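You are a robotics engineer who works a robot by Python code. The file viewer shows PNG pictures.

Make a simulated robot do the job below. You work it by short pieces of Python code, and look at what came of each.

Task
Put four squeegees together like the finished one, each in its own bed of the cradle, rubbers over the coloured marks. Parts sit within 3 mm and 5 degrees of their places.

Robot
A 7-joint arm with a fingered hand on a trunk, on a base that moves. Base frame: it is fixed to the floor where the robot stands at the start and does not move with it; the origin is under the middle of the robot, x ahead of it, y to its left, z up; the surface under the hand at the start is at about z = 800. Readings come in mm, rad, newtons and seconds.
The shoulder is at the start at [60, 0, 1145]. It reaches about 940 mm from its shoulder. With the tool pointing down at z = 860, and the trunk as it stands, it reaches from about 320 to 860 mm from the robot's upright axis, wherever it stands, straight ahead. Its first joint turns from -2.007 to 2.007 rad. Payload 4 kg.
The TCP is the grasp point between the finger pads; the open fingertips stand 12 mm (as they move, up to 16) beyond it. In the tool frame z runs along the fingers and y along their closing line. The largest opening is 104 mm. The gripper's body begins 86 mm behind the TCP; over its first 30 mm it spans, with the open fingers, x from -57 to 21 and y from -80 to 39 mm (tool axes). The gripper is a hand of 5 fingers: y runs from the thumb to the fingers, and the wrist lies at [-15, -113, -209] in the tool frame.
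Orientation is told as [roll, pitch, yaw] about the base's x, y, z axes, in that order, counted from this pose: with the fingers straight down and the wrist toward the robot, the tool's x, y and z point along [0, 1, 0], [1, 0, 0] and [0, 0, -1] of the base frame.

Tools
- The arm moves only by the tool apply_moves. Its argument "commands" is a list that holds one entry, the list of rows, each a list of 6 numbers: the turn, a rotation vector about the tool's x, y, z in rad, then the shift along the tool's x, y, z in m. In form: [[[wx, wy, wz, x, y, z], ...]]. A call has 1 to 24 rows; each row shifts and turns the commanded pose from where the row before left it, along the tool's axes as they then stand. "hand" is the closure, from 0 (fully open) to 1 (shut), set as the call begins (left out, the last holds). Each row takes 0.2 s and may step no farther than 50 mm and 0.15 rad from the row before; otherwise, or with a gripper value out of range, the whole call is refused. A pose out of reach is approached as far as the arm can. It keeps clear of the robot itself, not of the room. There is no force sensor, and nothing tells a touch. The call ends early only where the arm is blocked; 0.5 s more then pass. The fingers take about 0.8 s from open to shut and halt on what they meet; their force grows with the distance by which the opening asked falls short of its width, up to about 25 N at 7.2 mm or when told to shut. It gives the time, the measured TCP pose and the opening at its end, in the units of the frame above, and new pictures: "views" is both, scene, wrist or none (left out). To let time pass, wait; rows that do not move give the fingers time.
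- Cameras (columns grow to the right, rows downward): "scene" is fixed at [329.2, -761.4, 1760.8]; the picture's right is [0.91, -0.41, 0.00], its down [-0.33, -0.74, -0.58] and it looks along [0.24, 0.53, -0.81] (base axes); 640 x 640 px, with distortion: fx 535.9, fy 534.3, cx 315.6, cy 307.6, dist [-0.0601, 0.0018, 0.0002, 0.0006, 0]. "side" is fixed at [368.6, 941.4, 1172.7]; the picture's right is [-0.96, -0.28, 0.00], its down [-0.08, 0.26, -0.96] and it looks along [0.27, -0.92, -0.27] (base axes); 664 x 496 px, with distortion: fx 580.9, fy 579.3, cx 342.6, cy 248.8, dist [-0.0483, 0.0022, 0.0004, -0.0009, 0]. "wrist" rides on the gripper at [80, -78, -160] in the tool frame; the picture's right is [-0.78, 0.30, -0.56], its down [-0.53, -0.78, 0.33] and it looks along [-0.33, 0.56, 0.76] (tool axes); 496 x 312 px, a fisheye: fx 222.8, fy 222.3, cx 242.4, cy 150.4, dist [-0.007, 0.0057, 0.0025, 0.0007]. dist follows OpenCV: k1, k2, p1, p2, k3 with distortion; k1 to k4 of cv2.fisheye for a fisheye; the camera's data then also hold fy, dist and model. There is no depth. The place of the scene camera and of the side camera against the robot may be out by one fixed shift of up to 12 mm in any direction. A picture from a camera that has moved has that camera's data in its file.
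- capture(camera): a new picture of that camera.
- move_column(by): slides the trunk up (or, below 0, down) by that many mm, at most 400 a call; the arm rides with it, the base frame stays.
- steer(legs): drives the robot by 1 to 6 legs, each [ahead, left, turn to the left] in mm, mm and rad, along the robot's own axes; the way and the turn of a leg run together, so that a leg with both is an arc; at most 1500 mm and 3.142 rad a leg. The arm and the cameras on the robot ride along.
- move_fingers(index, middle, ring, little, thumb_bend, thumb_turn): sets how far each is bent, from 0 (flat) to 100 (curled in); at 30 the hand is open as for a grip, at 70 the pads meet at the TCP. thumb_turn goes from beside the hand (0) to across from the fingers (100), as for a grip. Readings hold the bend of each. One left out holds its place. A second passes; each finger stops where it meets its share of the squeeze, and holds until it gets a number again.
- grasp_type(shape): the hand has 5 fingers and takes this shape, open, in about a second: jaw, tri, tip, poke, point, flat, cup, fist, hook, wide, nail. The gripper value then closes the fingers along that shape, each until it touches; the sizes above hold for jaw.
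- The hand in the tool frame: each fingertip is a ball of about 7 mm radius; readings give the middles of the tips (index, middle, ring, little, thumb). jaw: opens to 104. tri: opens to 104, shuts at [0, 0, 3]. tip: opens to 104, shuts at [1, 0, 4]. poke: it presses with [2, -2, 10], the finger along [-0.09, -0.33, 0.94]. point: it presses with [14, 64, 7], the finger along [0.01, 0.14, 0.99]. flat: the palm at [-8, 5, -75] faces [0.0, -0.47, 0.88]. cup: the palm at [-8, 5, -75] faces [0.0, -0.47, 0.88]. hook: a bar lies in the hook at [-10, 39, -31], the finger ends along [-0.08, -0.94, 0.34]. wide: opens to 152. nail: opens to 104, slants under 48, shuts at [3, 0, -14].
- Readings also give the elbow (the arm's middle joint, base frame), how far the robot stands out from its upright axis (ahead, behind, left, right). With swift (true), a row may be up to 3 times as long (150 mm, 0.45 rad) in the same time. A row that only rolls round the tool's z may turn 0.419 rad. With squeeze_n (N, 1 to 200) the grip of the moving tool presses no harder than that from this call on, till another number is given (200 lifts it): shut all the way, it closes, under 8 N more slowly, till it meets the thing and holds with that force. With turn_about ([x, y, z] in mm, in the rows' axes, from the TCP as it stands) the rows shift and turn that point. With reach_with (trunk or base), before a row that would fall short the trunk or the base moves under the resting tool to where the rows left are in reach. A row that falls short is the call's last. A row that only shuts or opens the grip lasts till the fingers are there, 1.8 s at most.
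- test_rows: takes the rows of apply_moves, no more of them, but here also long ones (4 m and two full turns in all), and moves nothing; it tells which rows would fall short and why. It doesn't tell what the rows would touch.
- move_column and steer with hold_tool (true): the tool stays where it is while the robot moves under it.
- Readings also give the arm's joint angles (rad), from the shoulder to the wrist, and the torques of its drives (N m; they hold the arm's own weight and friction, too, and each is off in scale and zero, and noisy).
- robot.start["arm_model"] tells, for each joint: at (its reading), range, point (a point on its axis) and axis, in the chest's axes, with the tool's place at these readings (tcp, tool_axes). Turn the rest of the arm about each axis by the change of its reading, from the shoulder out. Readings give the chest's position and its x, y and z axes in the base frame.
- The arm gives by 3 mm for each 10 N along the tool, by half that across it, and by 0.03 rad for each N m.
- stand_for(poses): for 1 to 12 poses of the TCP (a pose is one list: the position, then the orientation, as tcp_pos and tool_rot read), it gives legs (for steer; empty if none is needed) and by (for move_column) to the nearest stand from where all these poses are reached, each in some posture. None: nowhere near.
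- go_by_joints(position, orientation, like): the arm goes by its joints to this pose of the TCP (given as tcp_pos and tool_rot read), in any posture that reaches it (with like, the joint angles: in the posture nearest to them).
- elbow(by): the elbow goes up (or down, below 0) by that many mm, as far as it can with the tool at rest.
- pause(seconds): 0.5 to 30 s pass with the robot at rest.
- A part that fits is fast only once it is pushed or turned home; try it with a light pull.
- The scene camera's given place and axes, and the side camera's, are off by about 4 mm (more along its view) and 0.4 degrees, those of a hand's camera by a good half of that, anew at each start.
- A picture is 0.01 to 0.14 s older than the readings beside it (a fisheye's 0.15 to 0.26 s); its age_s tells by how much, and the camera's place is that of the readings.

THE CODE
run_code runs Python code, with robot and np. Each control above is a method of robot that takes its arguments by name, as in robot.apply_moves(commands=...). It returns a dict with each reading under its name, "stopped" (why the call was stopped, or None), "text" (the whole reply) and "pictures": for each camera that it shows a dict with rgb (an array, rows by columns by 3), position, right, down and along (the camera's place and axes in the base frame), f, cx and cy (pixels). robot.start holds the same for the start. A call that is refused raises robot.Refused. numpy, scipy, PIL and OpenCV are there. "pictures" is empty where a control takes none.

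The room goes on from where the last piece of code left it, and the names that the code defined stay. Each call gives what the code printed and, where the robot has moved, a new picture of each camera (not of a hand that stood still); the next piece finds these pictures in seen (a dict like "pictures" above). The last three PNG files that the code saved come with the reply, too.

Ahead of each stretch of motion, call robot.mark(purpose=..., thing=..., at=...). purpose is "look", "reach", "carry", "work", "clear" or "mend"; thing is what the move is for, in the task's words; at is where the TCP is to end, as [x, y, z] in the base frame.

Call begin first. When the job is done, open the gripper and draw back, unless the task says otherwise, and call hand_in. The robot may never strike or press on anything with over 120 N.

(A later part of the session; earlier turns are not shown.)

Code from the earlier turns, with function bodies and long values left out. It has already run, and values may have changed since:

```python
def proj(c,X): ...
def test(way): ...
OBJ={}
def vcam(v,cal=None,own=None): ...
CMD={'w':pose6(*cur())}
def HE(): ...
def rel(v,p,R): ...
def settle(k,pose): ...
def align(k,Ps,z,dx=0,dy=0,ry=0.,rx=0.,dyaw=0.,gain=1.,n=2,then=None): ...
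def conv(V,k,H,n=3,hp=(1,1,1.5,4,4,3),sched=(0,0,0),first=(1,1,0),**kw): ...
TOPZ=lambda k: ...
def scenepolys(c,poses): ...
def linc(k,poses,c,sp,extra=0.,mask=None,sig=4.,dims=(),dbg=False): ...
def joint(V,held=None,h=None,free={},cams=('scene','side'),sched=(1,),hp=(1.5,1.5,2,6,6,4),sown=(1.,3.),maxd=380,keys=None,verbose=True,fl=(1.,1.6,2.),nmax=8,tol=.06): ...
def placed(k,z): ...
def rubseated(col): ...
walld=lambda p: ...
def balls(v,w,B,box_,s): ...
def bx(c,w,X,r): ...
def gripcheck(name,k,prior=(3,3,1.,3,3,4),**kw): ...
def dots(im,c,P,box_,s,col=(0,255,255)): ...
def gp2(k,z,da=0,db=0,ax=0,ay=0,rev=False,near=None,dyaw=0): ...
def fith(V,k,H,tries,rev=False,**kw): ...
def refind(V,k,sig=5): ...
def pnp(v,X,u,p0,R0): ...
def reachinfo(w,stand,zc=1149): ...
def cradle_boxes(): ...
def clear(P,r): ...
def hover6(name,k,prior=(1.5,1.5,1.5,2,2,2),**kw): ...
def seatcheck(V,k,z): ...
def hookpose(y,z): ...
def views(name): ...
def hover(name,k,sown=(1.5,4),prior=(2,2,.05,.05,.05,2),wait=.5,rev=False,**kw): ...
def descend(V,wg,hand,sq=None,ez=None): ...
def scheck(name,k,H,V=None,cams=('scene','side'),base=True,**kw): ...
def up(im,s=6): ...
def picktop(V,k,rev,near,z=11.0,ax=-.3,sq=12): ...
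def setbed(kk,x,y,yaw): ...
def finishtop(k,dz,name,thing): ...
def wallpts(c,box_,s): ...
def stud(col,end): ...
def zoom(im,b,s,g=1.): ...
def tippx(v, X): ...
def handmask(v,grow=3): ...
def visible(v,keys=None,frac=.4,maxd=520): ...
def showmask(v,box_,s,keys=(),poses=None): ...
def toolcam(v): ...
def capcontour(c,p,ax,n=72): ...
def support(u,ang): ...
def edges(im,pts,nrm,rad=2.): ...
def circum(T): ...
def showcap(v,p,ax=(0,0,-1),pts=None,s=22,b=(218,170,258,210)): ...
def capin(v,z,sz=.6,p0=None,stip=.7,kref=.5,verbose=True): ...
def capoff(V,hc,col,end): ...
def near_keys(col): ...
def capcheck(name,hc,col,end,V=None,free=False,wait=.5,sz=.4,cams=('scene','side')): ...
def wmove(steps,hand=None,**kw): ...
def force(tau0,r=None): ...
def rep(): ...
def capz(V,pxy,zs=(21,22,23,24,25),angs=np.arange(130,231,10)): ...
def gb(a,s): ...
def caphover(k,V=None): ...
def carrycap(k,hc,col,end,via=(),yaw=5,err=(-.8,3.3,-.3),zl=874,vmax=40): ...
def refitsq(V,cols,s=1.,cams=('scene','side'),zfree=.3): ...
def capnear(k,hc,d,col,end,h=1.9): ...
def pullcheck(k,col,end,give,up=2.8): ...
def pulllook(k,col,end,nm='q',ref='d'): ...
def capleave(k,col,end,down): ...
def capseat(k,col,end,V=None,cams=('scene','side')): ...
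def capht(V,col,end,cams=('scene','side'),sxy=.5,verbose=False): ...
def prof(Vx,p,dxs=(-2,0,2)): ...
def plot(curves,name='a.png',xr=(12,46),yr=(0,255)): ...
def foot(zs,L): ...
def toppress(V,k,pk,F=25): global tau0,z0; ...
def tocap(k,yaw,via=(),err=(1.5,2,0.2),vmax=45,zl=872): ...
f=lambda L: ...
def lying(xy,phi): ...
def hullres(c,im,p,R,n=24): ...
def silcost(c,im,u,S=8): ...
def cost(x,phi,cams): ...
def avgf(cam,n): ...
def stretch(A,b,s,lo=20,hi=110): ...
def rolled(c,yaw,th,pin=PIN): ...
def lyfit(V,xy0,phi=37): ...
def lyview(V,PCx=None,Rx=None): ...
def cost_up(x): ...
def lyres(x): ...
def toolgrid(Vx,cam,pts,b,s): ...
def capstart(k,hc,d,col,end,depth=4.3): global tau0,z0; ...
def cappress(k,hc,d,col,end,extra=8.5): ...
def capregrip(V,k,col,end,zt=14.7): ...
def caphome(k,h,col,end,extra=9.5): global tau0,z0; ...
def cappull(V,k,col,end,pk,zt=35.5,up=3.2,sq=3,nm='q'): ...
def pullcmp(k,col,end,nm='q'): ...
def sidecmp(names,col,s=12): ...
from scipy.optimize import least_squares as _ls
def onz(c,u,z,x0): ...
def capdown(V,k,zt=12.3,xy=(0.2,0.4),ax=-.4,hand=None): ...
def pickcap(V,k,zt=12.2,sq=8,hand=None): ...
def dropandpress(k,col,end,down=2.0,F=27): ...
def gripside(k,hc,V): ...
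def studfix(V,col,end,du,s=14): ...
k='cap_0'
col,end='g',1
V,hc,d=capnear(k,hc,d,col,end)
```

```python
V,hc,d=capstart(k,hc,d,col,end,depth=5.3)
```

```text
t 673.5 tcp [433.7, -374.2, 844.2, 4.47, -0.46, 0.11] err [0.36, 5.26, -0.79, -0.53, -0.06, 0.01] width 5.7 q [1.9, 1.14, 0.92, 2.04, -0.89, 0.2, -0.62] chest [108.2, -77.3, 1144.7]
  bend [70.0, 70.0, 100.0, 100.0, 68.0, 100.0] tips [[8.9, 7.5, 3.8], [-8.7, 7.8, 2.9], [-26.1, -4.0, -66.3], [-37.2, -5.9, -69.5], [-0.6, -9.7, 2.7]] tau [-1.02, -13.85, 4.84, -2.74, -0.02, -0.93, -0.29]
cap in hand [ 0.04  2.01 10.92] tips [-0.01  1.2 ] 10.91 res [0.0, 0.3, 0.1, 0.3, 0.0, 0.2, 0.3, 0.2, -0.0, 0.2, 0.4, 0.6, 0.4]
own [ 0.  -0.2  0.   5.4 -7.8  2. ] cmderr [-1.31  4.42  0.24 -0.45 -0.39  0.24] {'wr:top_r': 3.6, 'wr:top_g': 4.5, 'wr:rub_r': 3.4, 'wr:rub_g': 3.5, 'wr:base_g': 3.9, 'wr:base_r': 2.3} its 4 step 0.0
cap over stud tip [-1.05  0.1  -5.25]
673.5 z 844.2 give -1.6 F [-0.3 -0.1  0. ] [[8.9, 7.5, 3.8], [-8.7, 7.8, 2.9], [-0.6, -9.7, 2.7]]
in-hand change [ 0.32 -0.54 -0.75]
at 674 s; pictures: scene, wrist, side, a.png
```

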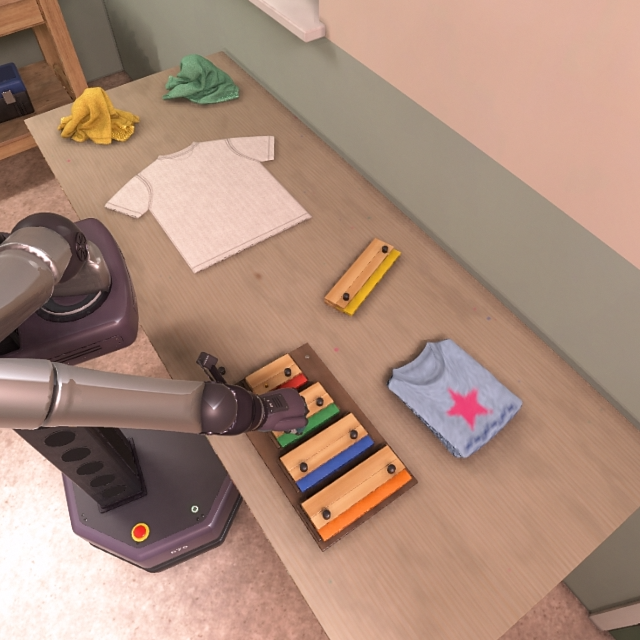

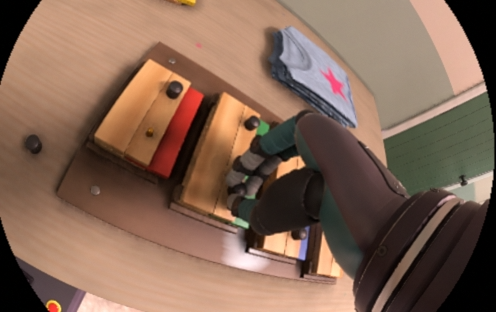

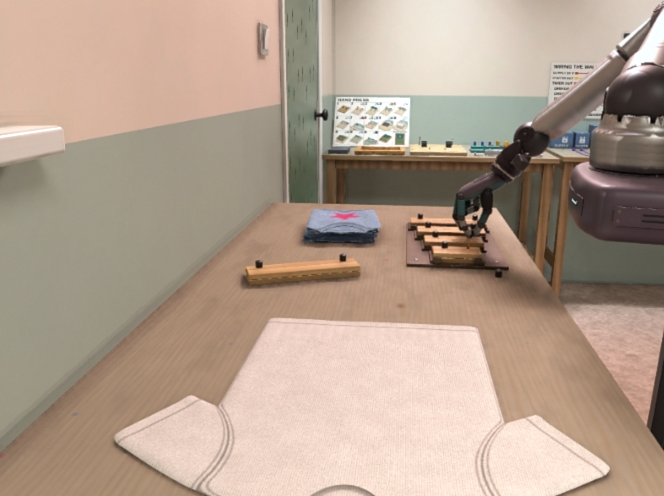

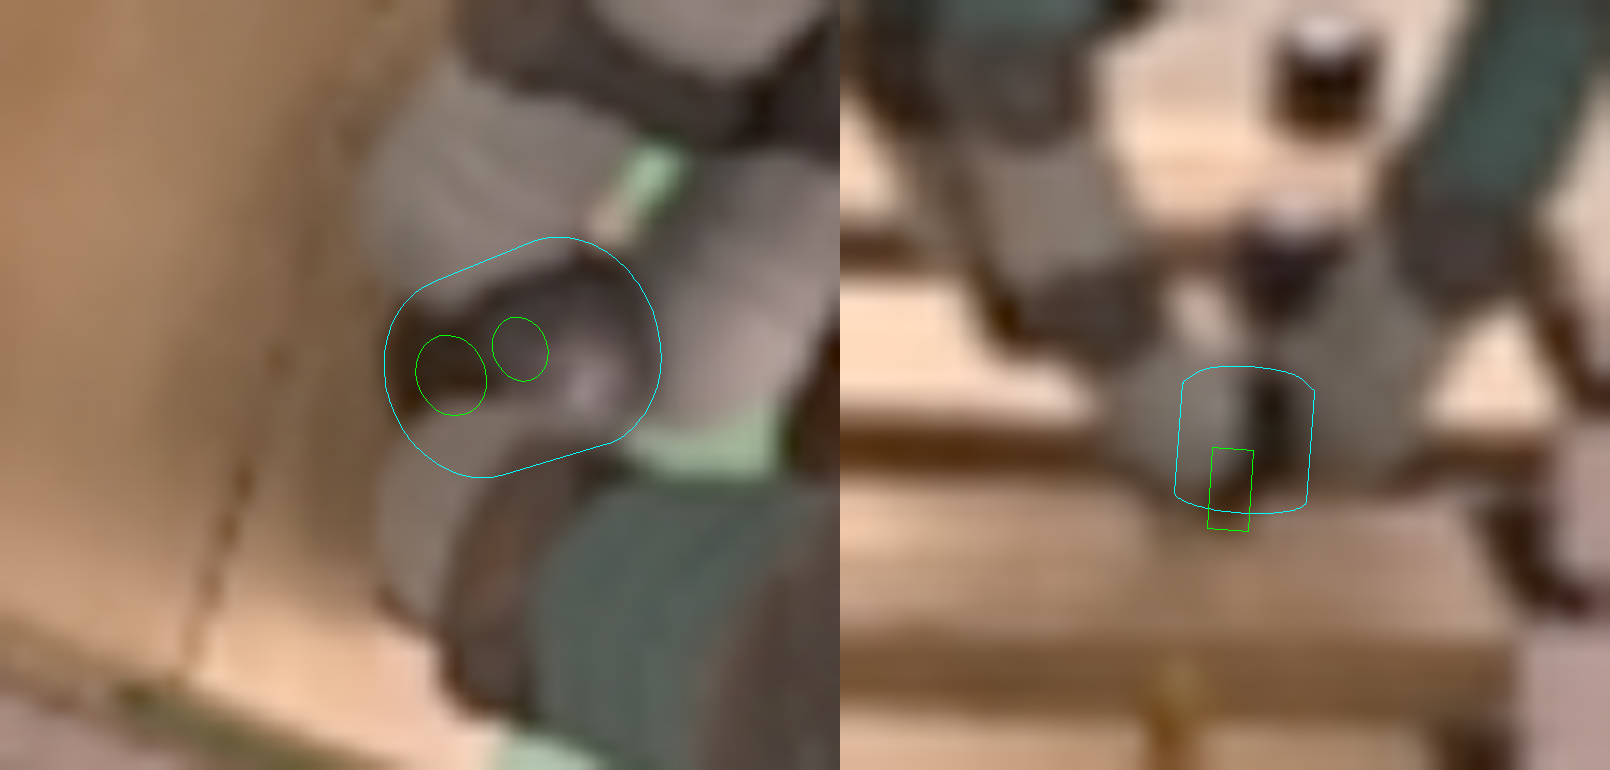

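```python
V,Ps=dropandpress(k,col,end,1.2)
```

```text
t 676.9 tcp [434.0, -374.5, 862.2, 4.47, -0.46, 0.11] err [0.66, 4.96, 1.41, -0.53, -0.06, 0.01] width 28.0 q [1.93, 1.11, 0.97, 2.05, -0.87, 0.24, -0.63] chest [108.2, -77.3, 1144.7]
own [ 2.   0.4 -0.5 -1.6  1.   0.7] cmderr [-0.93  4.57  1.32 -0.44  0.03 -0.11] {'wr:top_r': 3.9, 'wr:top_g': 1.5, 'wr:rub_r': 2.2, 'wr:rub_g': 1.6, 'wr:base_g': 0.7, 'wr:base_r': 0.9, 'wr:cap_0': 2.5, 'wr:cap_3': 1.9, 'sc:top_g': 1.5, 'sc:rub_g': 2.8, 'sc:cap_3': 1.9, 'si:cap_0': 1.3, 'si:top_g': 3.1, 'si:base_g': 0.0, 'si:rub_g': 0.4, 'si:cap_3': 2.1} its 16 step 0.11
cap foot over hole [-0.09  0.28  1.35] over plate 23.7 [array([ 0.07,  0.04, 11.31]), array([ 0.21, -0.03,  0.4 ])] (array([ 0.59, -0.49,  0.  ]), array([-0. ,  0. ,  0.3]))
[ 0.58  2.82 30.09]
679.1 z 850.5 give 5.3 F [-3.6 -1.  13.8] [[8.0, 3.2, 2.9], [-9.4, 5.8, 2.9], [0.4, -5.3, 2.4]]
t 681.6 tcp [434.6, -374.7, 862.8, 4.64, -0.34, 0.17] err [1.26, 4.76, 2.01, -0.36, 0.06, 0.07] width 23.4 q [1.92, 1.11, 0.96, 2.05, -0.86, 0.24, -0.63] chest [107.6, -77.9, 1145.0]
own [ 0.4  0.8  0.  -0.7 -3.1  1. ] cmderr [-0.29  4.56  1.91 -0.43 -0.07 -0.01] {'wr:top_r': 2.2, 'wr:top_g': 1.7, 'wr:rub_r': 1.6, 'wr:rub_g': 0.8, 'wr:base_g': 0.9, 'wr:base_r': 0.7, 'wr:cap_0': 2.6, 'wr:cap_3': 1.4, 'sc:cap_0': 1.6, 'sc:top_g': 1.1, 'sc:rub_g': 1.5, 'sc:cap_3': 1.9, 'si:cap_0': 2.4, 'si:top_g': 2.5, 'si:base_g': 0.0, 'si:cap_3': 2.3} its 11 step 0.04
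cap foot over hole [-0.47  0.78  0.6 ] over plate 22.98 [array([-0.33,  0.56, 11.54]), array([0.46, 0.24, 0.61])] (array([ 0.53, -0.3 , -0.  ]), array([0.  , 0.  , 0.26]))
at 682 s; pictures: scene, wrist, side, a.png
```

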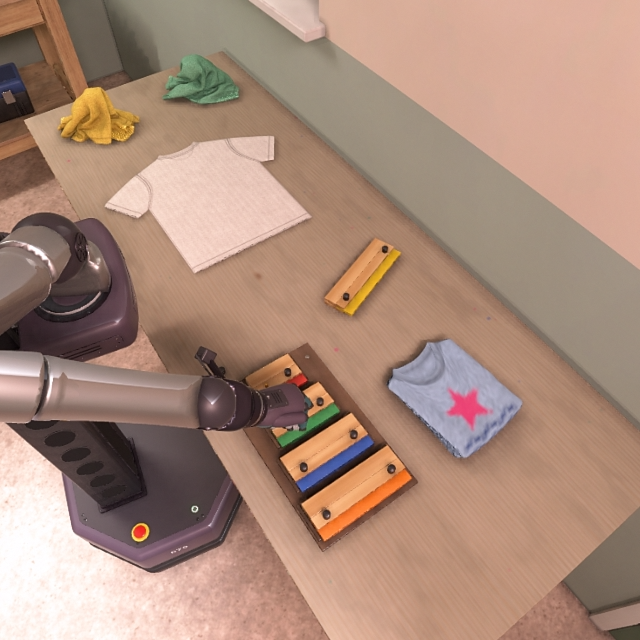

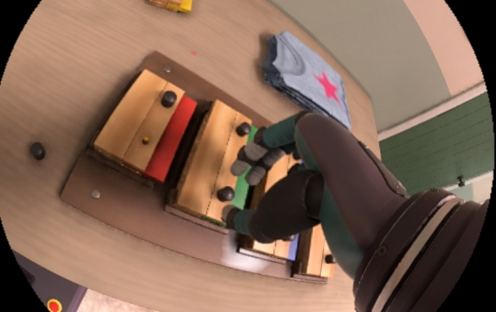

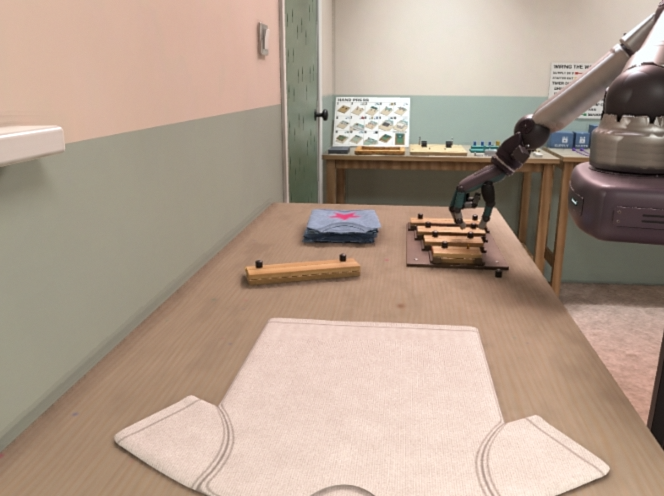

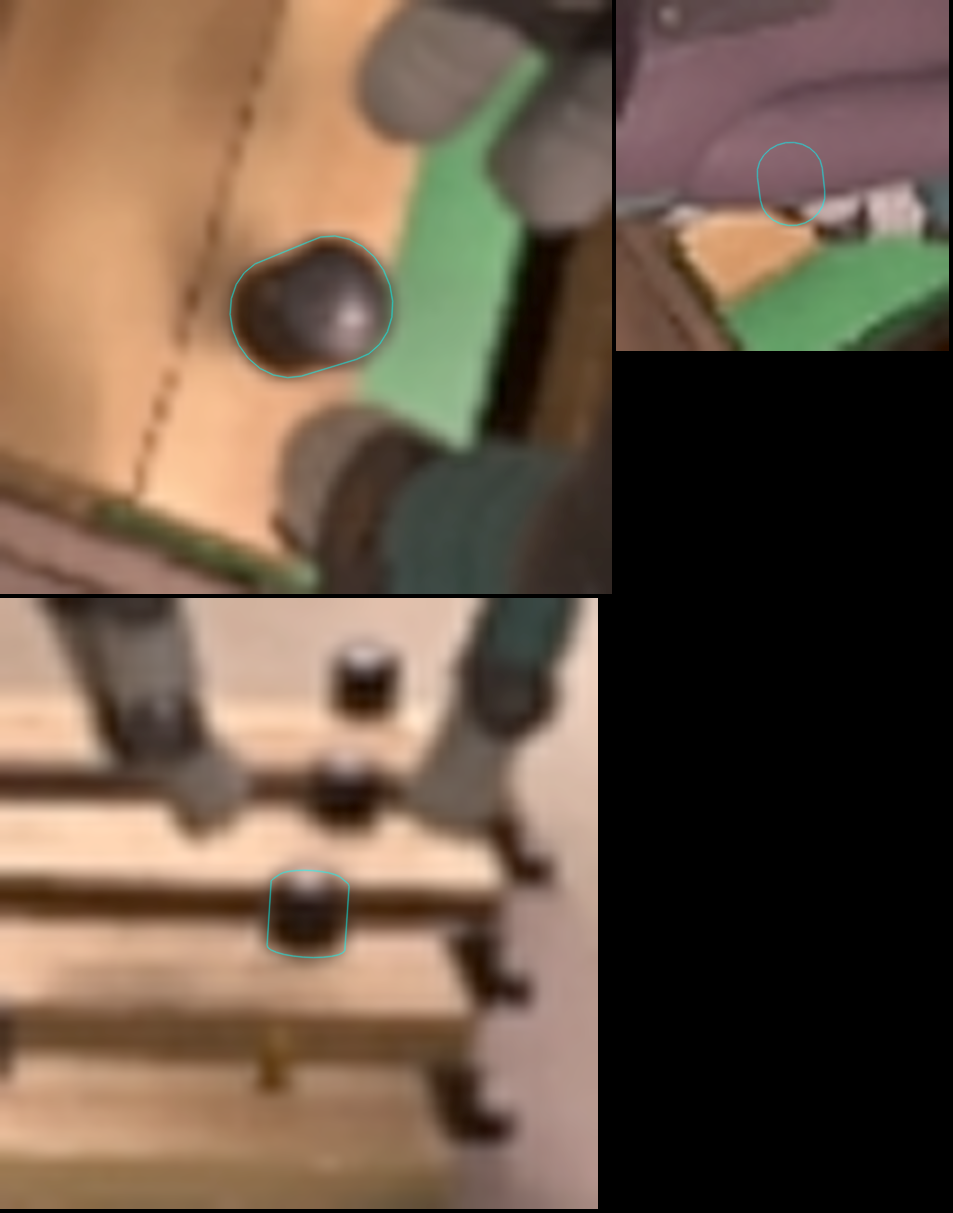

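```python
V,Pq=cappull(V,k,col,end,Ps[k][0],zt=35.6,up=3.5,nm='q')
pullcmp(k,col,end);sidecmp([k+'p',k+'q0',k+'q'],col)
```

```text
g [1.4 0.8] dz -18.8
t 684.1 tcp [436.0, -374.2, 842.8, 4.64, -0.34, 0.17] err [1.3, 4.49, 0.78, -0.36, 0.06, 0.07] width 3.1 q [1.88, 1.14, 0.91, 2.03, -0.88, 0.19, -0.63] chest [107.5, -77.9, 1145.0]
  bend [67.0, 67.0, 97.0, 98.0, 69.0, 100.0] tips [[8.7, 10.2, 5.4], [-9.5, 10.3, 4.2], [-25.7, -6.9, -58.1], [-35.9, -8.2, -65.3], [-0.4, -12.5, 3.6]] tau [-1.34, -13.53, 5.2, -2.84, -0.02, -1.08, -0.31]
own [ 1.  -0.  -0.8  6.   1.5  2.7] cmderr [ 0.63  4.77 -0.37 -0.45  0.19  0.33] {'wr:top_r': 2.6, 'wr:top_g': 1.5, 'wr:rub_r': 1.8, 'wr:base_r': 0.6, 'sc:top_g': 1.8, 'si:top_g': 1.5} its 16 step 0.16
{'far': [-0.51, 0.49, 12.39], 'near': [-0.53, 0.9, 14.12], 'rot': [0.42, -1.23, 0.3]} tool [ 0.4  0.1 36.8]
cap in hand [-0.33  1.68 12.51] tips [0.25 1.27] 12.29 res [-0.2, 0.1, 0.2, 0.0, 0.5, -0.0, 0.0, 0.1, -0.1, 0.1, 0.1, 0.1, 0.1]
own [ 1.5  1.1 -1.6  0.   4.3  2.5] cmderr [ 0.56  4.75  1.18 -0.46  0.2  -0.02] {'wr:top_r': 1.9, 'wr:top_g': 0.7, 'wr:rub_r': 1.6, 'wr:base_r': 0.6, 'sc:top_g': 2.7, 'si:top_g': 1.7} its 16 step 0.28
q0 {'far': [-1.11, 0.36, 11.65], 'near': [-1.11, 1.12, 11.91], 'rot': [0.5, -0.18, 0.55]} tool [ 0.3  0.1 34.9]
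own [ 1.1  0.  -0.4  3.5  3.8  2.3] cmderr [ 0.76  4.82  0.   -0.47  0.33  0.19] {'wr:top_r': 3.1, 'wr:top_g': 1.3, 'wr:rub_r': 1.9, 'wr:base_r': 0.6, 'sc:top_g': 1.2, 'si:top_g': 4.1} its 16 step 0.14
q {'far': [-0.73, 0.59, 12.34], 'near': [-0.75, 1.1, 13.91], 'rot': [0.67, -1.13, 0.37]} tool [ 0.5  0.2 37.2]
cap_0p [240.61, 240.77, 240.54, 240.72, 240.69, 240.65, 240.69, 238.85]
cap_0q0 [240.6, 240.75, 240.55, 240.77, 240.52, 235.48, 240.64, 238.85]
cap_0q [240.51, 240.54, 240.26, 240.22, 240.56, 240.95, 240.75, 238.83]
at 685 s; pictures: scene, wrist, side, a.png
```

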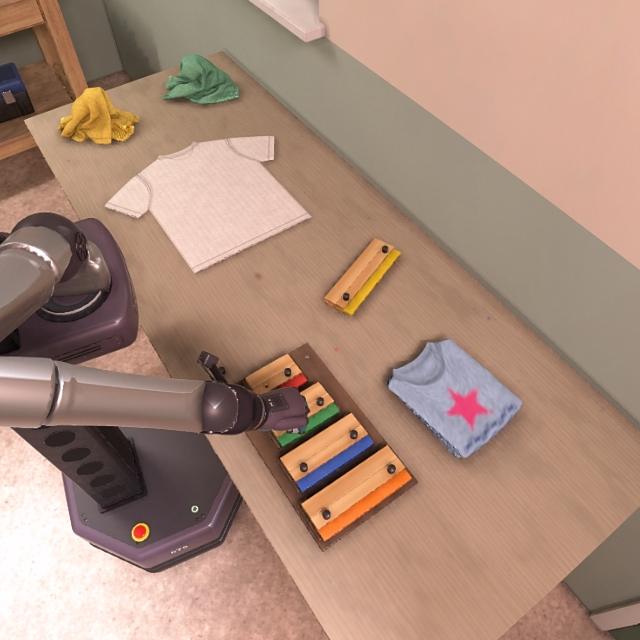

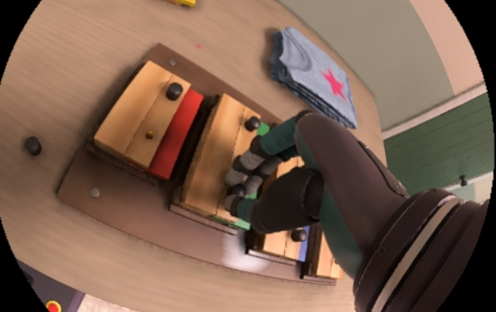

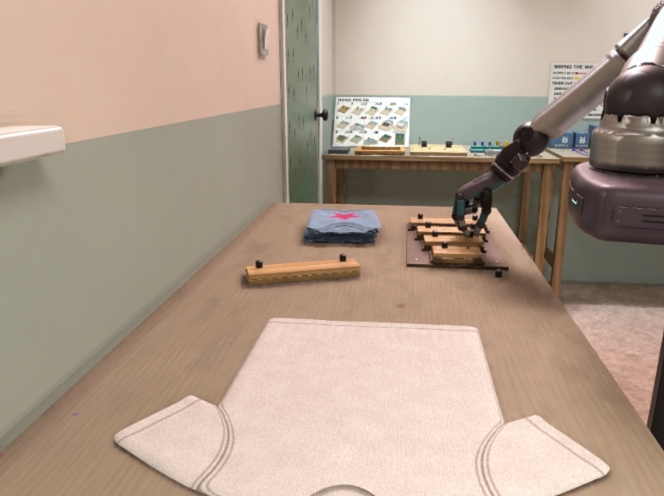

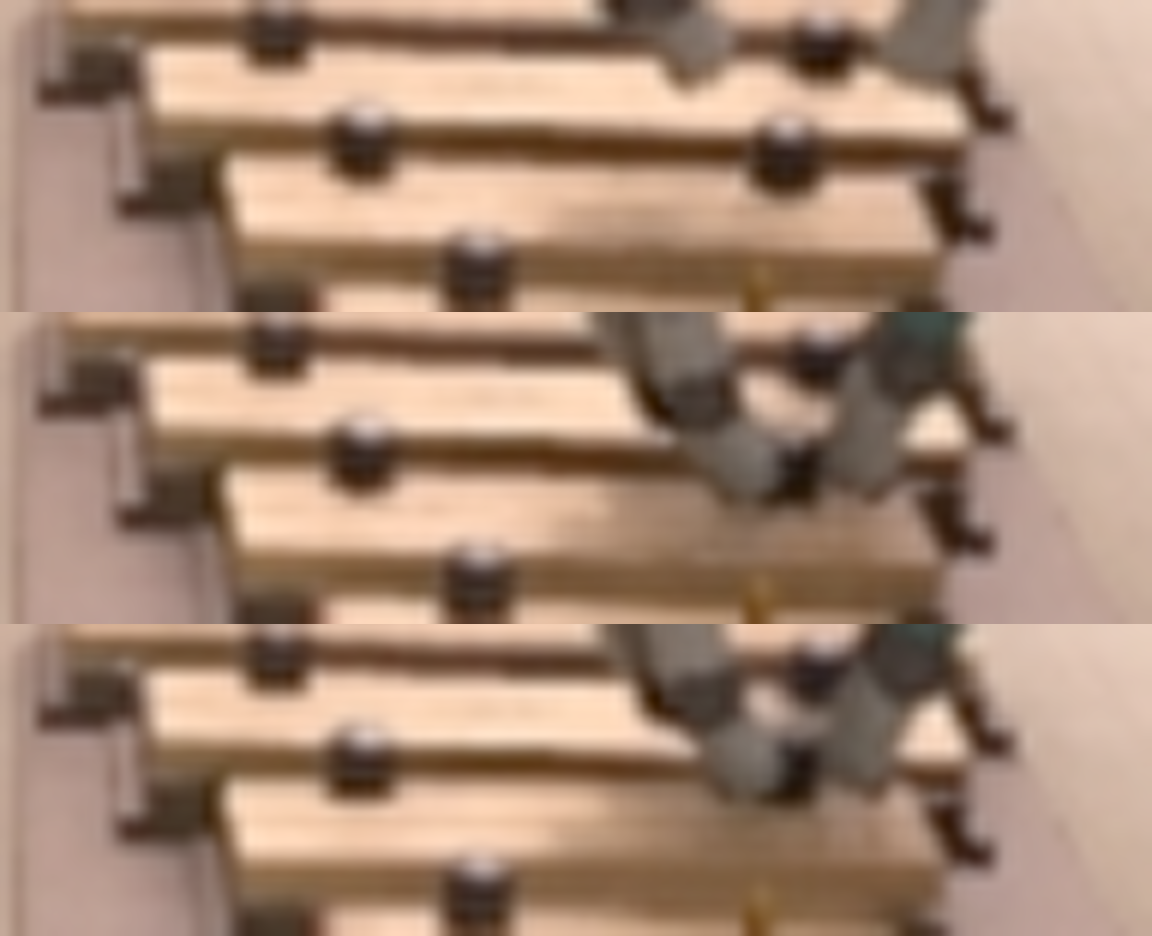

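```python
V,Ps=capleave(k,col,end,2.4)
sidecmp([k+'p',k+'f'],col)
c=vcam(V['wrist']);p7=OBJ['cap_7']['p']
for u in ((62,198),(156,52),(86,148)):
    print(u,onz(c,u,808.3,p7).round(1))
P7=joint(V,free={'cap_7':[1.5,1.5,.05,.05,.05,.05]},sched=(2,1,0,0),nmax=12,keys=near_keys('g')+['cap_7']);print(P7['cap_7'][0].round(1),p7.round(1))
w0=np.array(CMD['w'])
way=[[w0[0]-3,w0[1]+20,872,12,-.5,0],[420,-290,872,60,-.5,0],[384,-235,862,92,-.5,0],[367,-205,832,95,-.5,0]]
print(test(way))
```

```text
t 688.8 tcp [435.5, -374.4, 859.9, 4.64, -0.34, 0.17] err [0.8, 4.29, -0.22, -0.36, 0.06, 0.07] width 25.6 q [1.92, 1.11, 0.96, 2.05, -0.86, 0.23, -0.63] chest [107.6, -77.9, 1145.0]
own [ 0.2 -0.4  0.4 -1.3  4.3  1.1] cmderr [ 0.29  4.57  0.15 -0.44  0.23  0.01] {'wr:top_r': 2.3, 'wr:top_g': 0.9, 'wr:rub_r': 1.1, 'wr:rub_g': 2.4, 'wr:base_g': 0.5, 'wr:base_r': 0.6, 'wr:cap_0': 3.1, 'wr:cap_3': 1.9, 'sc:cap_0': 0.8, 'sc:top_g': 1.2, 'sc:rub_g': 2.3, 'sc:cap_3': 1.0, 'si:cap_0': 2.9, 'si:top_g': 2.4, 'si:base_g': 0.0, 'si:cap_3': 2.3} its 16 step 0.23
cap foot over hole [-0.31  1.51  1.51] over plate 23.92 [array([-0.51,  0.45, 11.41]), array([0.16, 0.02, 0.75])] (array([ 0.8 , -0.26, -0.  ]), array([0.  , 0.  , 0.51]))
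cap_0p [240.61, 240.77, 240.54, 240.72, 240.69, 240.65, 240.69, 238.85]
cap_0f [240.61, 240.77, 240.52, 240.72, 240.7, 240.67, 240.63, 238.89]
(62, 198) [ 349.8 -249.4  808.3]
(156, 52) [ 550.3 -214.5  808.3]
(86, 148) [ 400.7 -239.2  808.3]
own [ 0.3 -0.5  0.3  0.4  4.2  1.4] cmderr [ 0.34  4.49 -0.04 -0.42  0.21  0.1 ] {'wr:top_r': 2.5, 'wr:top_g': 1.4, 'wr:rub_r': 1.5, 'wr:rub_g': 2.2, 'wr:base_g': 0.7, 'wr:base_r': 0.6, 'wr:cap_7': 2.3, 'si:cap_7': 0.9} its 4 step 0.04
[ 366.6 -201.5  801.5] [ 366.7 -200.7  801.5]
every row is in reach
fingertips at the last pose, as now bent (base frame): [[356.0, -185.0, 829.0], [374.0, -184.0, 829.0], [392.0, -210.0, 888.0], [404.0, -210.0, 895.0], [369.0, -226.0, 830.0]]
at 689 s; pictures: scene, wrist, side, a.png
```

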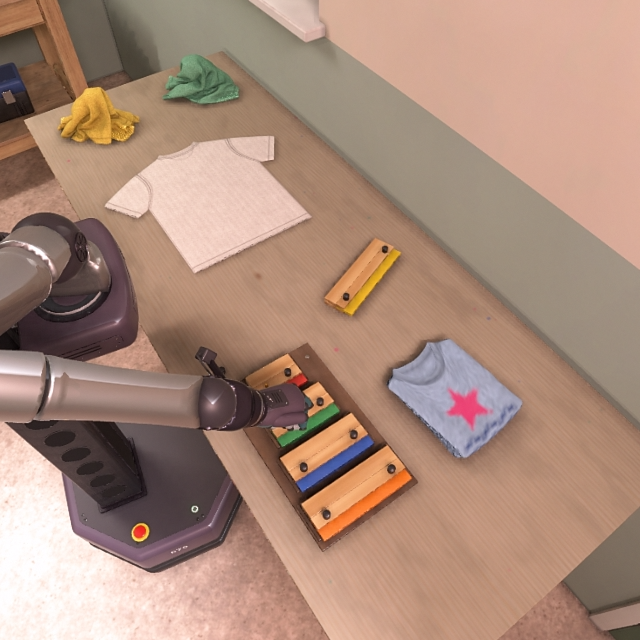

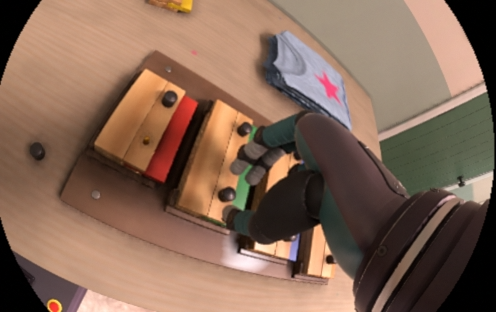

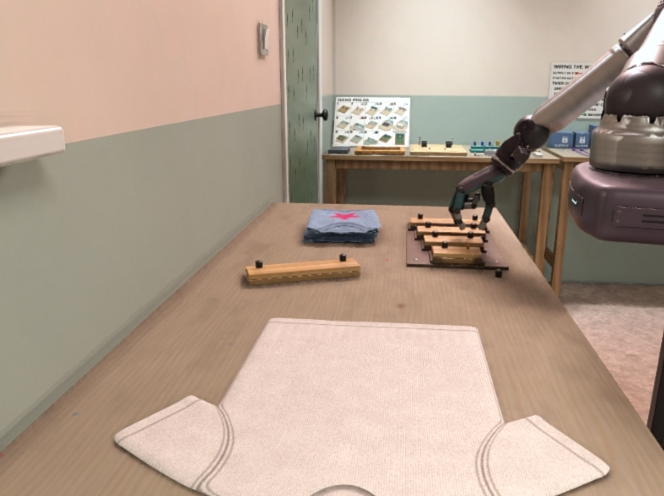

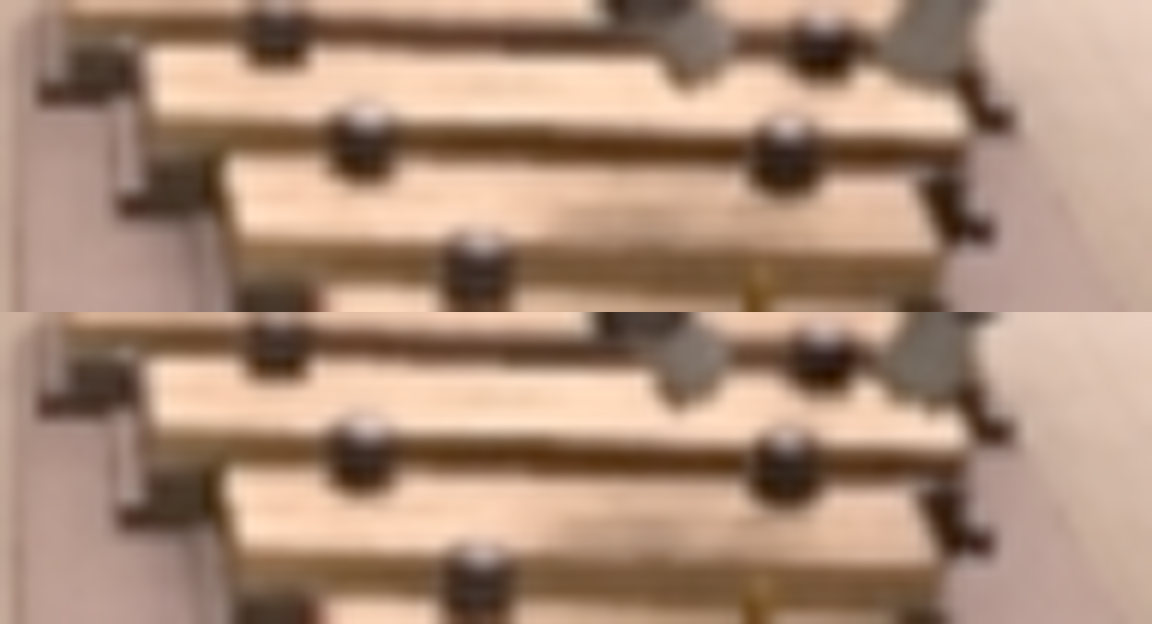

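```python
from scipy.ndimage import shift as _sh
def capshift(n1,n2,col,end,cam='side'):
    A=vcam(views(n1)[cam]);B=vcam(views(n2)[cam]);u=proj(A,stud(col,end)+[0,0,29]).round().astype(int)
    a=A['rgb'].astype(float).mean(2)[u[1]-8:u[1]+9,u[0]-8:u[0]+9];b=B['rgb'].astype(float).mean(2)[u[1]-8:u[1]+9,u[0]-8:u[0]+9]
    def f(p): return (_sh(a,(p[1],p[0]),order=3,mode='nearest')*p[2]-b)[4:13,6:11].ravel()
    s=_ls(f,[.05,.05,1]);sc=np.linalg.norm(proj(A,stud(col,end)+[0,0,30])-proj(A,stud(col,end)+[0,0,29]))
    print(n1,n2,col,end,'right,up mm',round(s.x[0]/sc,2),round(-s.x[1]/sc,2),'rms',round(np.sqrt(np.mean(s.fun**2)),1))
capshift(k+'p',k+'f','g',1);capshift(k+'p',k+'f','g',-1)
Vx=views(k+'f');Vx,Ps=capseat(k,col,end,V=Vx,cams=('side',))
Vx=views(k+'p');Vx,Pp=capseat(k,col,end,V=Vx,cams=('side',))
```

```text
cap_0p cap_0f g 1 right,up mm -0.19 0.29 rms 4.9
cap_0p cap_0f g -1 right,up mm -0.23 0.09 rms 3.5
t 688.8 tcp [435.5, -374.4, 859.9, 4.64, -0.34, 0.17] err [0.8, 4.29, -0.22, -0.36, 0.06, 0.07] width 25.6 q [1.92, 1.11, 0.96, 2.05, -0.86, 0.23, -0.63] chest [107.6, -77.9, 1145.0]
own [ 0.2 -0.5 -0.3  1.8  2.   0.9] cmderr [ 0.26  4.46 -0.57 -0.45  0.08  0.18] {'wr:top_r': 2.8, 'wr:top_g': 1.7, 'wr:rub_r': 0.8, 'wr:rub_g': 1.4, 'wr:base_g': 1.0, 'wr:base_r': 0.7, 'wr:cap_0': 2.2, 'wr:cap_3': 1.5, 'si:cap_0': 2.9, 'si:top_g': 2.7, 'si:base_g': 0.0, 'si:cap_3': 2.4} its 16 step 0.23
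cap foot over hole [0.03 0.93 0.29] over plate 22.97 [array([-0.32,  0.17, 11.55]), array([ 0.17, -0.17,  0.68])] (array([ 0.9 , -0.38,  0.  ]), array([0.  , 0.  , 0.53]))
t 688.8 tcp [435.5, -374.4, 859.9, 4.64, -0.34, 0.17] err [0.8, 4.29, -0.22, -0.36, 0.06, 0.07] width 25.6 q [1.92, 1.11, 0.96, 2.05, -0.86, 0.23, -0.63] chest [107.6, -77.9, 1145.0]
own [ 1.2  0.8 -0.7  0.5  1.5  0.5] cmderr [ 0.52  4.64  1.19 -0.46  0.19  0.08] {'wr:top_r': 2.6, 'wr:top_g': 1.7, 'wr:rub_r': 1.9, 'wr:rub_g': 3.5, 'wr:base_g': 1.1, 'wr:base_r': 0.6, 'wr:cap_0': 2.5, 'wr:cap_3': 1.8, 'si:cap_0': 1.7, 'si:top_g': 3.2, 'si:base_g': 0.0, 'si:cap_3': 3.1} its 16 step 0.14
cap foot over hole [-0.15  1.02  0.8 ] over plate 22.93 [array([-0.26,  0.34, 11.21]), array([0.19, 0.14, 0.7 ])] (array([ 1.04, -0.44, -0.  ]), array([0.  , 0.  , 0.38]))
at 689 s; pictures: a.png
```

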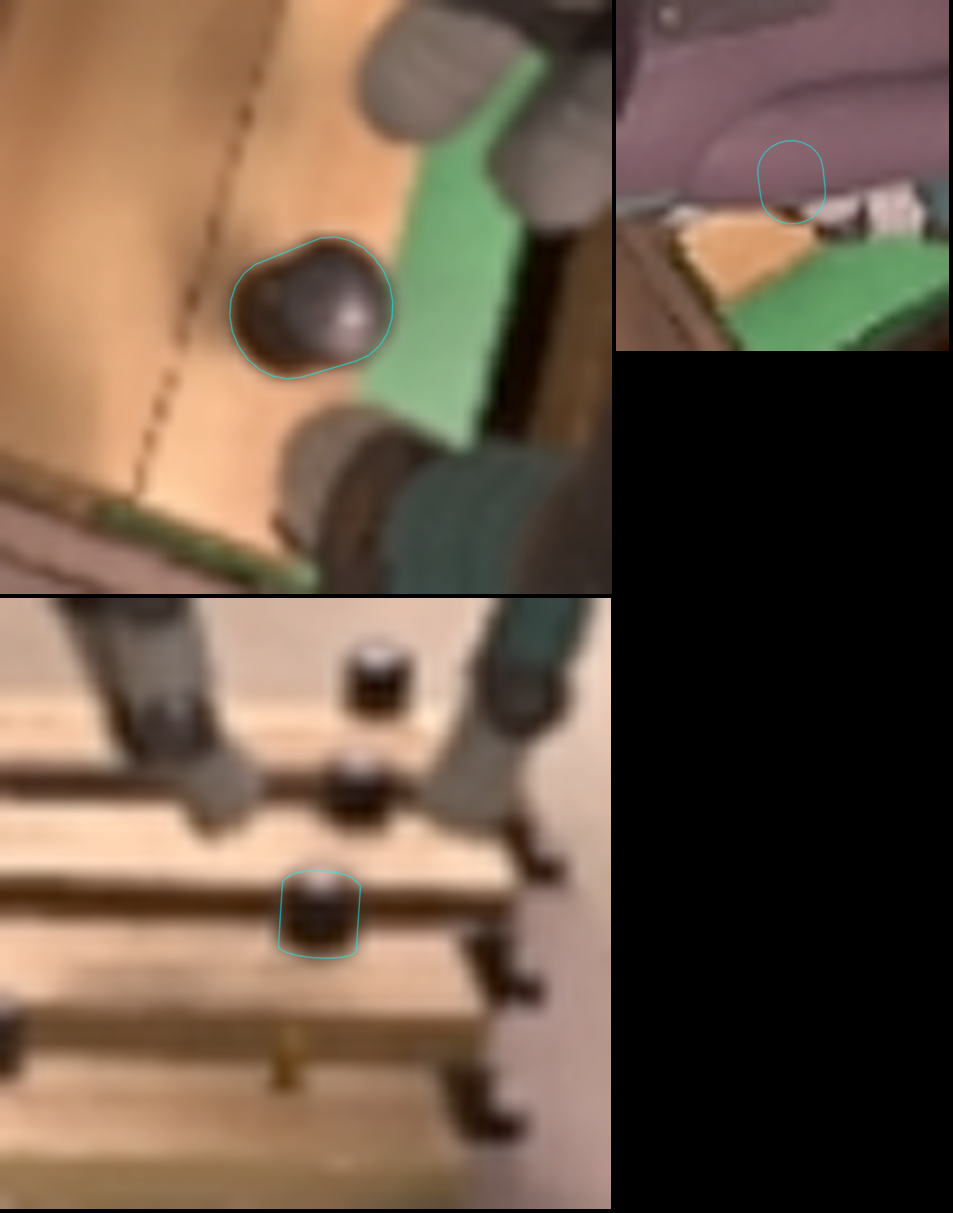

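```python
settle('cap_7',(0.5*(P7['cap_7'][0]+p7),np.eye(3)))
k='cap_7';col,end='r',1
V=tocap(k,95,via=[(420,-290,62)],err=(1.5,4,0))
```

```text
t 692.5 tcp [365.9, -199.4, 832.1, 94.54, -0.63, 0.17] err [0.72, 5.69, 0.14, -0.46, -0.13, 0.17] width 25.6 q [1.75, 1.37, 1.08, 2.12, -0.88, 1.02, -1.72] chest [107.8, -77.7, 1145.3]
  bend [59.0, 60.0, 95.0, 96.0, 60.0, 100.0] tips [[9.0, 21.0, 4.4], [-7.9, 19.4, 3.4], [-24.7, -6.6, -54.8], [-36.8, -8.0, -62.4], [0.3, -20.5, 2.5]] tau [-0.86, -12.71, 4.52, -0.78, 0.6, 0.04, -0.34]
own [ 0.7  0.4 -1.3  0.4  0.  -0. ] cmderr [ 1.08  5.29  0.04 -0.46 -0.24  0.25] {'wr:cap_7': 1.3, 'si:cap_7': 1.4} its 8 step 0.02
moved [-0.32  0.15 -0.  ] in tool [-0.14 -1.53 30.52] [26.4 27.4 27.8]
at 693 s; pictures: scene, wrist, side, a.png
```

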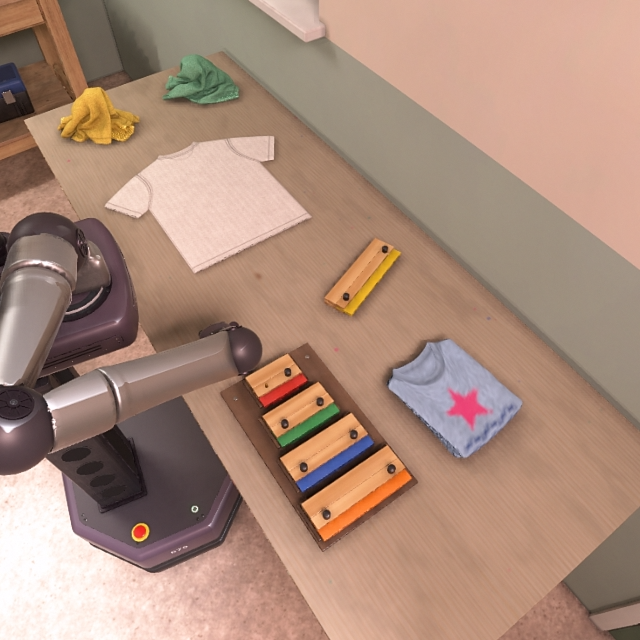

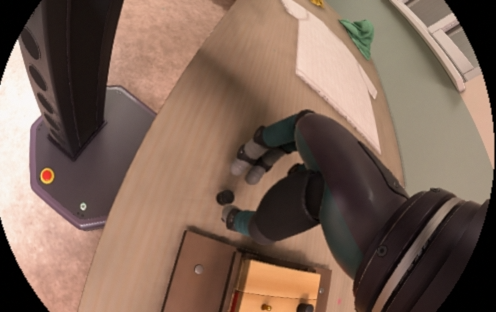

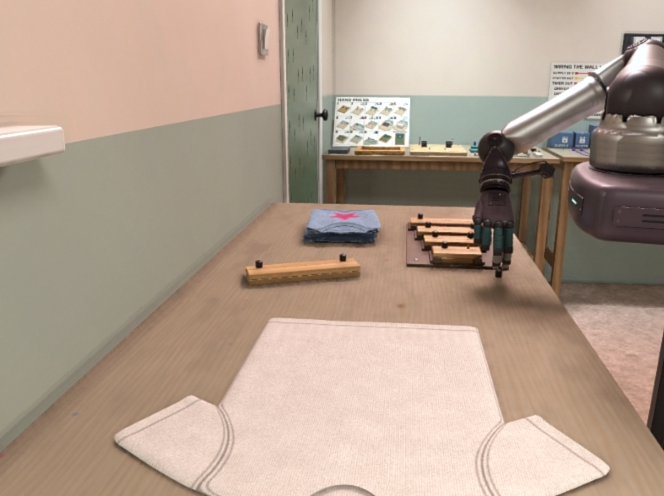

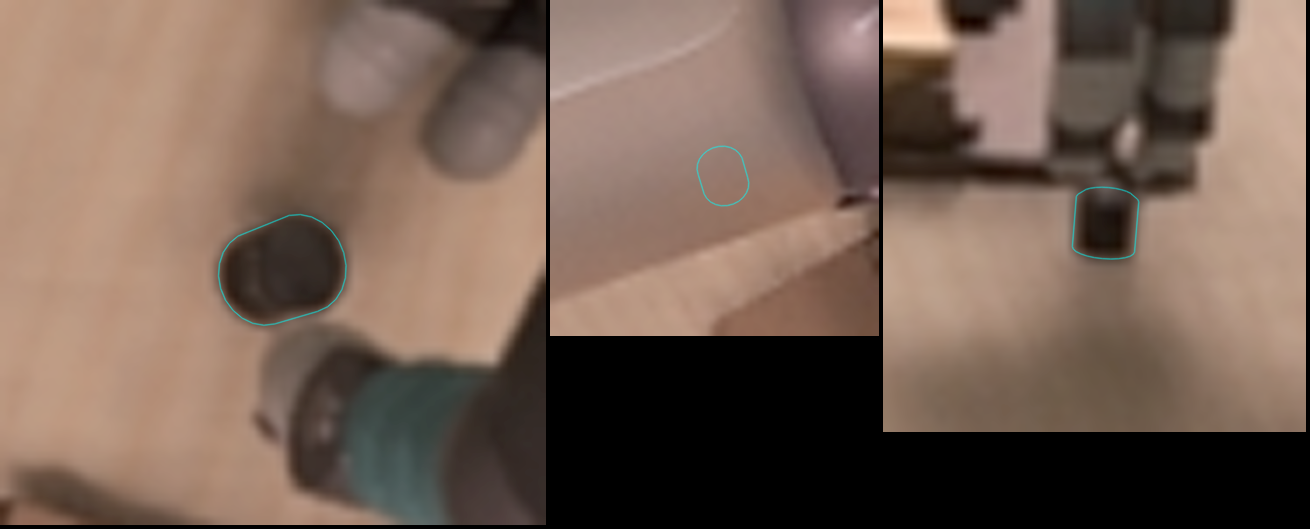

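```python
V,hc=pickcap(V,k,zt=12.2)
gripside(k,hc,V)
Vg=views(k+'g');joint(Vg,free={},sown=(1.5,5),sched=(3,2,1,0,0),nmax=14,keys=near_keys('r')+['cap_6'],cams=())
print('grasp',rel(Vg['wrist'],OBJ[k]['p'],np.eye(3))[0].round(2))
```

```text
t 695.4 tcp [366.1, -201.1, 814.0, 94.42, -0.11, -0.06] err [0.97, 5.76, 0.38, -0.58, -0.25, 0.19] width 6.4 q [1.74, 1.4, 1.04, 2.1, -0.92, 0.98, -1.72] chest [107.8, -77.7, 1145.3]
  bend [68.0, 67.0, 98.0, 99.0, 67.0, 100.0] tips [[9.2, 9.0, 4.0], [-9.5, 10.9, 3.9], [-24.0, -6.6, -60.8], [-36.0, -7.6, -66.7], [0.3, -10.9, 3.4]] tau [-1.12, -12.91, 4.44, -0.16, 0.55, -0.01, -0.31]
cap by reading [ 0.42  0.09 11.79]
cap in hand [-0.48  1.68 12.16] tips [-1.    1.62] 12.59 res [0.0, 0.1, -0.1, -0.0, 0.2, 0.1, -0.1, 0.0, -0.2, 0.2, 0.1, 0.1, -0.2]
own [-0.1 -0.3  0.6  1.2  6.4  1.8] cmderr [ 0.86  5.12  1.56 -0.39 -0.38  0.55] {'wr:top_r': 1.3, 'wr:rub_r': 1.1, 'wr:base_r': 1.4} its 5 step 0.0
grasp [-0.51  0.71 13.72]
at 695 s; pictures: scene, wrist, side, b.png, a.png
```

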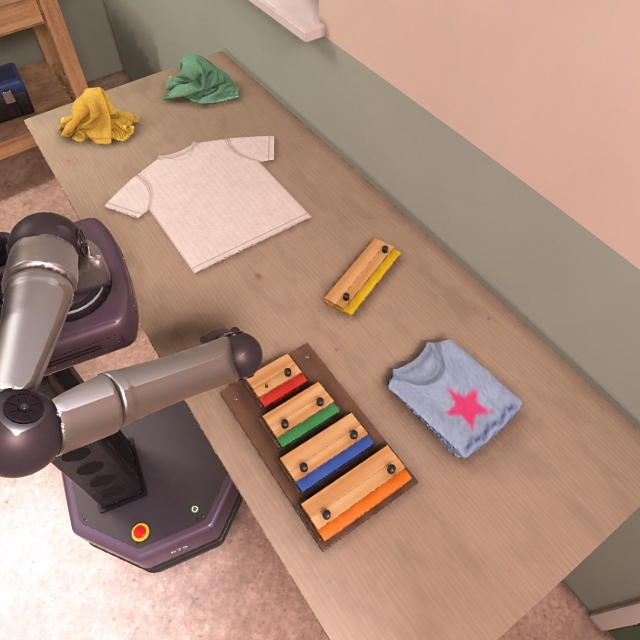

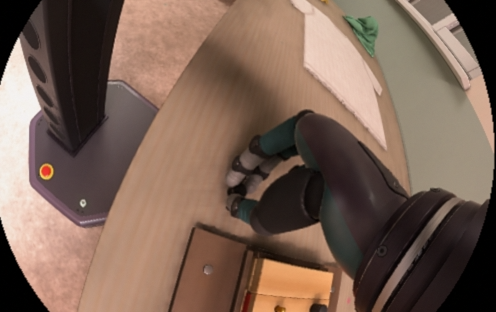

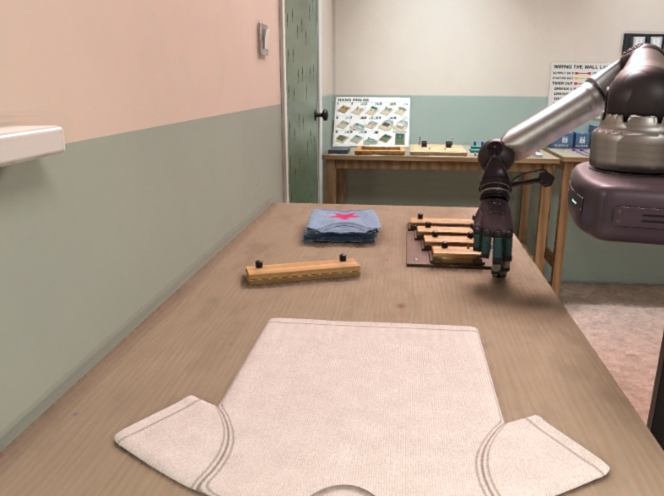

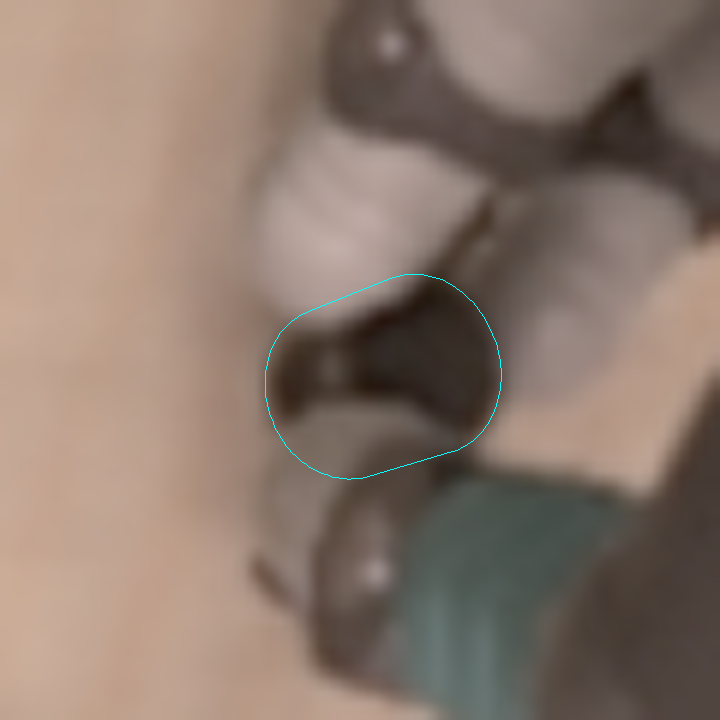

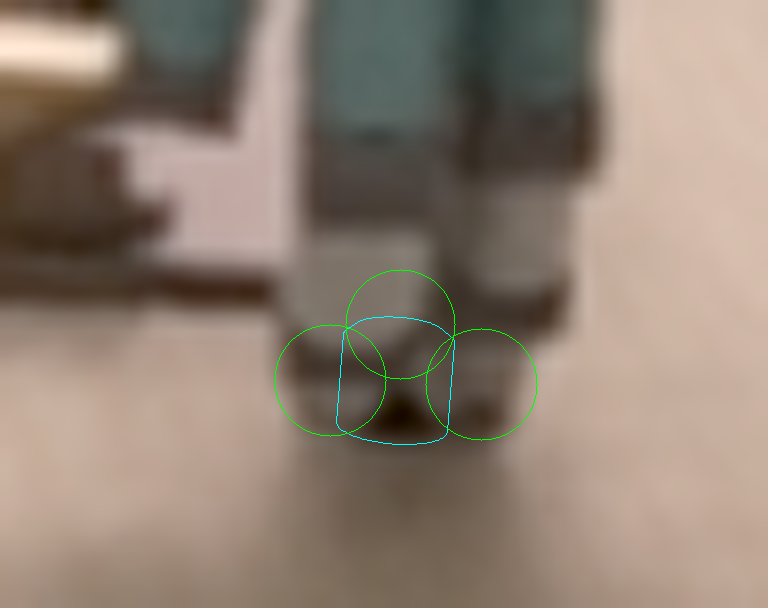

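```python
hc=capin(V['wrist'],12.3,sz=.4)
V,hc,d=carrycap(k,hc,col,end,via=[],yaw=95,err=(0.5,4.8,0.3))
```

```text
cap in hand [-0.57  1.76 12.35] tips [-1.    1.62] 12.59 res [0.0, 0.1, -0.1, -0.0, 0.2, 0.1, -0.1, 0.0, -0.2, 0.2, 0.1, 0.1, -0.2]
t 697.7 tcp [434.5, -285.2, 870.1, 94.54, -0.4, 0.23] err [0.94, 5.43, 0.47, -0.46, -0.0, 0.13] width 6.2 q [1.66, 1.37, 1.2, 1.78, -0.75, 1.27, -1.83] chest [108.7, -76.0, 1144.7]
  bend [68.0, 68.0, 100.0, 100.0, 67.0, 100.0] tips [[9.2, 9.0, 4.0], [-8.9, 10.5, 2.9], [-24.0, -4.1, -65.5], [-37.5, -5.5, -69.8], [0.3, -10.9, 3.4]] tau [-1.02, -15.09, 5.71, -2.04, 0.61, 0.08, -0.3]
cap in hand [-0.98  1.87 12.2 ] tips [-0.54  1.42] 12.34 res [0.0, -0.1, -0.2, -0.0, -0.0, -0.0, 0.0, -0.2, -0.4, -0.1, -0.4, -0.3, -0.2]
own [ 0.2  0.1 -0.8  4.7 -4.9  1.1] cmderr [ 0.16  4.24 -0.55 -0.44 -0.31 -0.12] {'wr:top_r': 2.5, 'wr:top_g': 4.0, 'wr:rub_r': 5.2, 'wr:rub_g': 2.2, 'wr:base_g': 0.6, 'wr:base_r': 0.4, 'sc:top_r': 1.8, 'sc:base_r': 0.1, 'si:top_r': 4.2, 'si:base_r': 2.2} its 14 step 0.15
top_r (array([ 1.15,  0.8 , 11.36]), array([ 0.07, -0.01,  0.3 ]))
base_r (array([0.82, 0.24, 0.  ]), array([-0.  , -0.  ,  0.26]))
cap over stud tip [ 0.4  -0.2  17.31]
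at 698 s; pictures: scene, wrist, side, a.png
```

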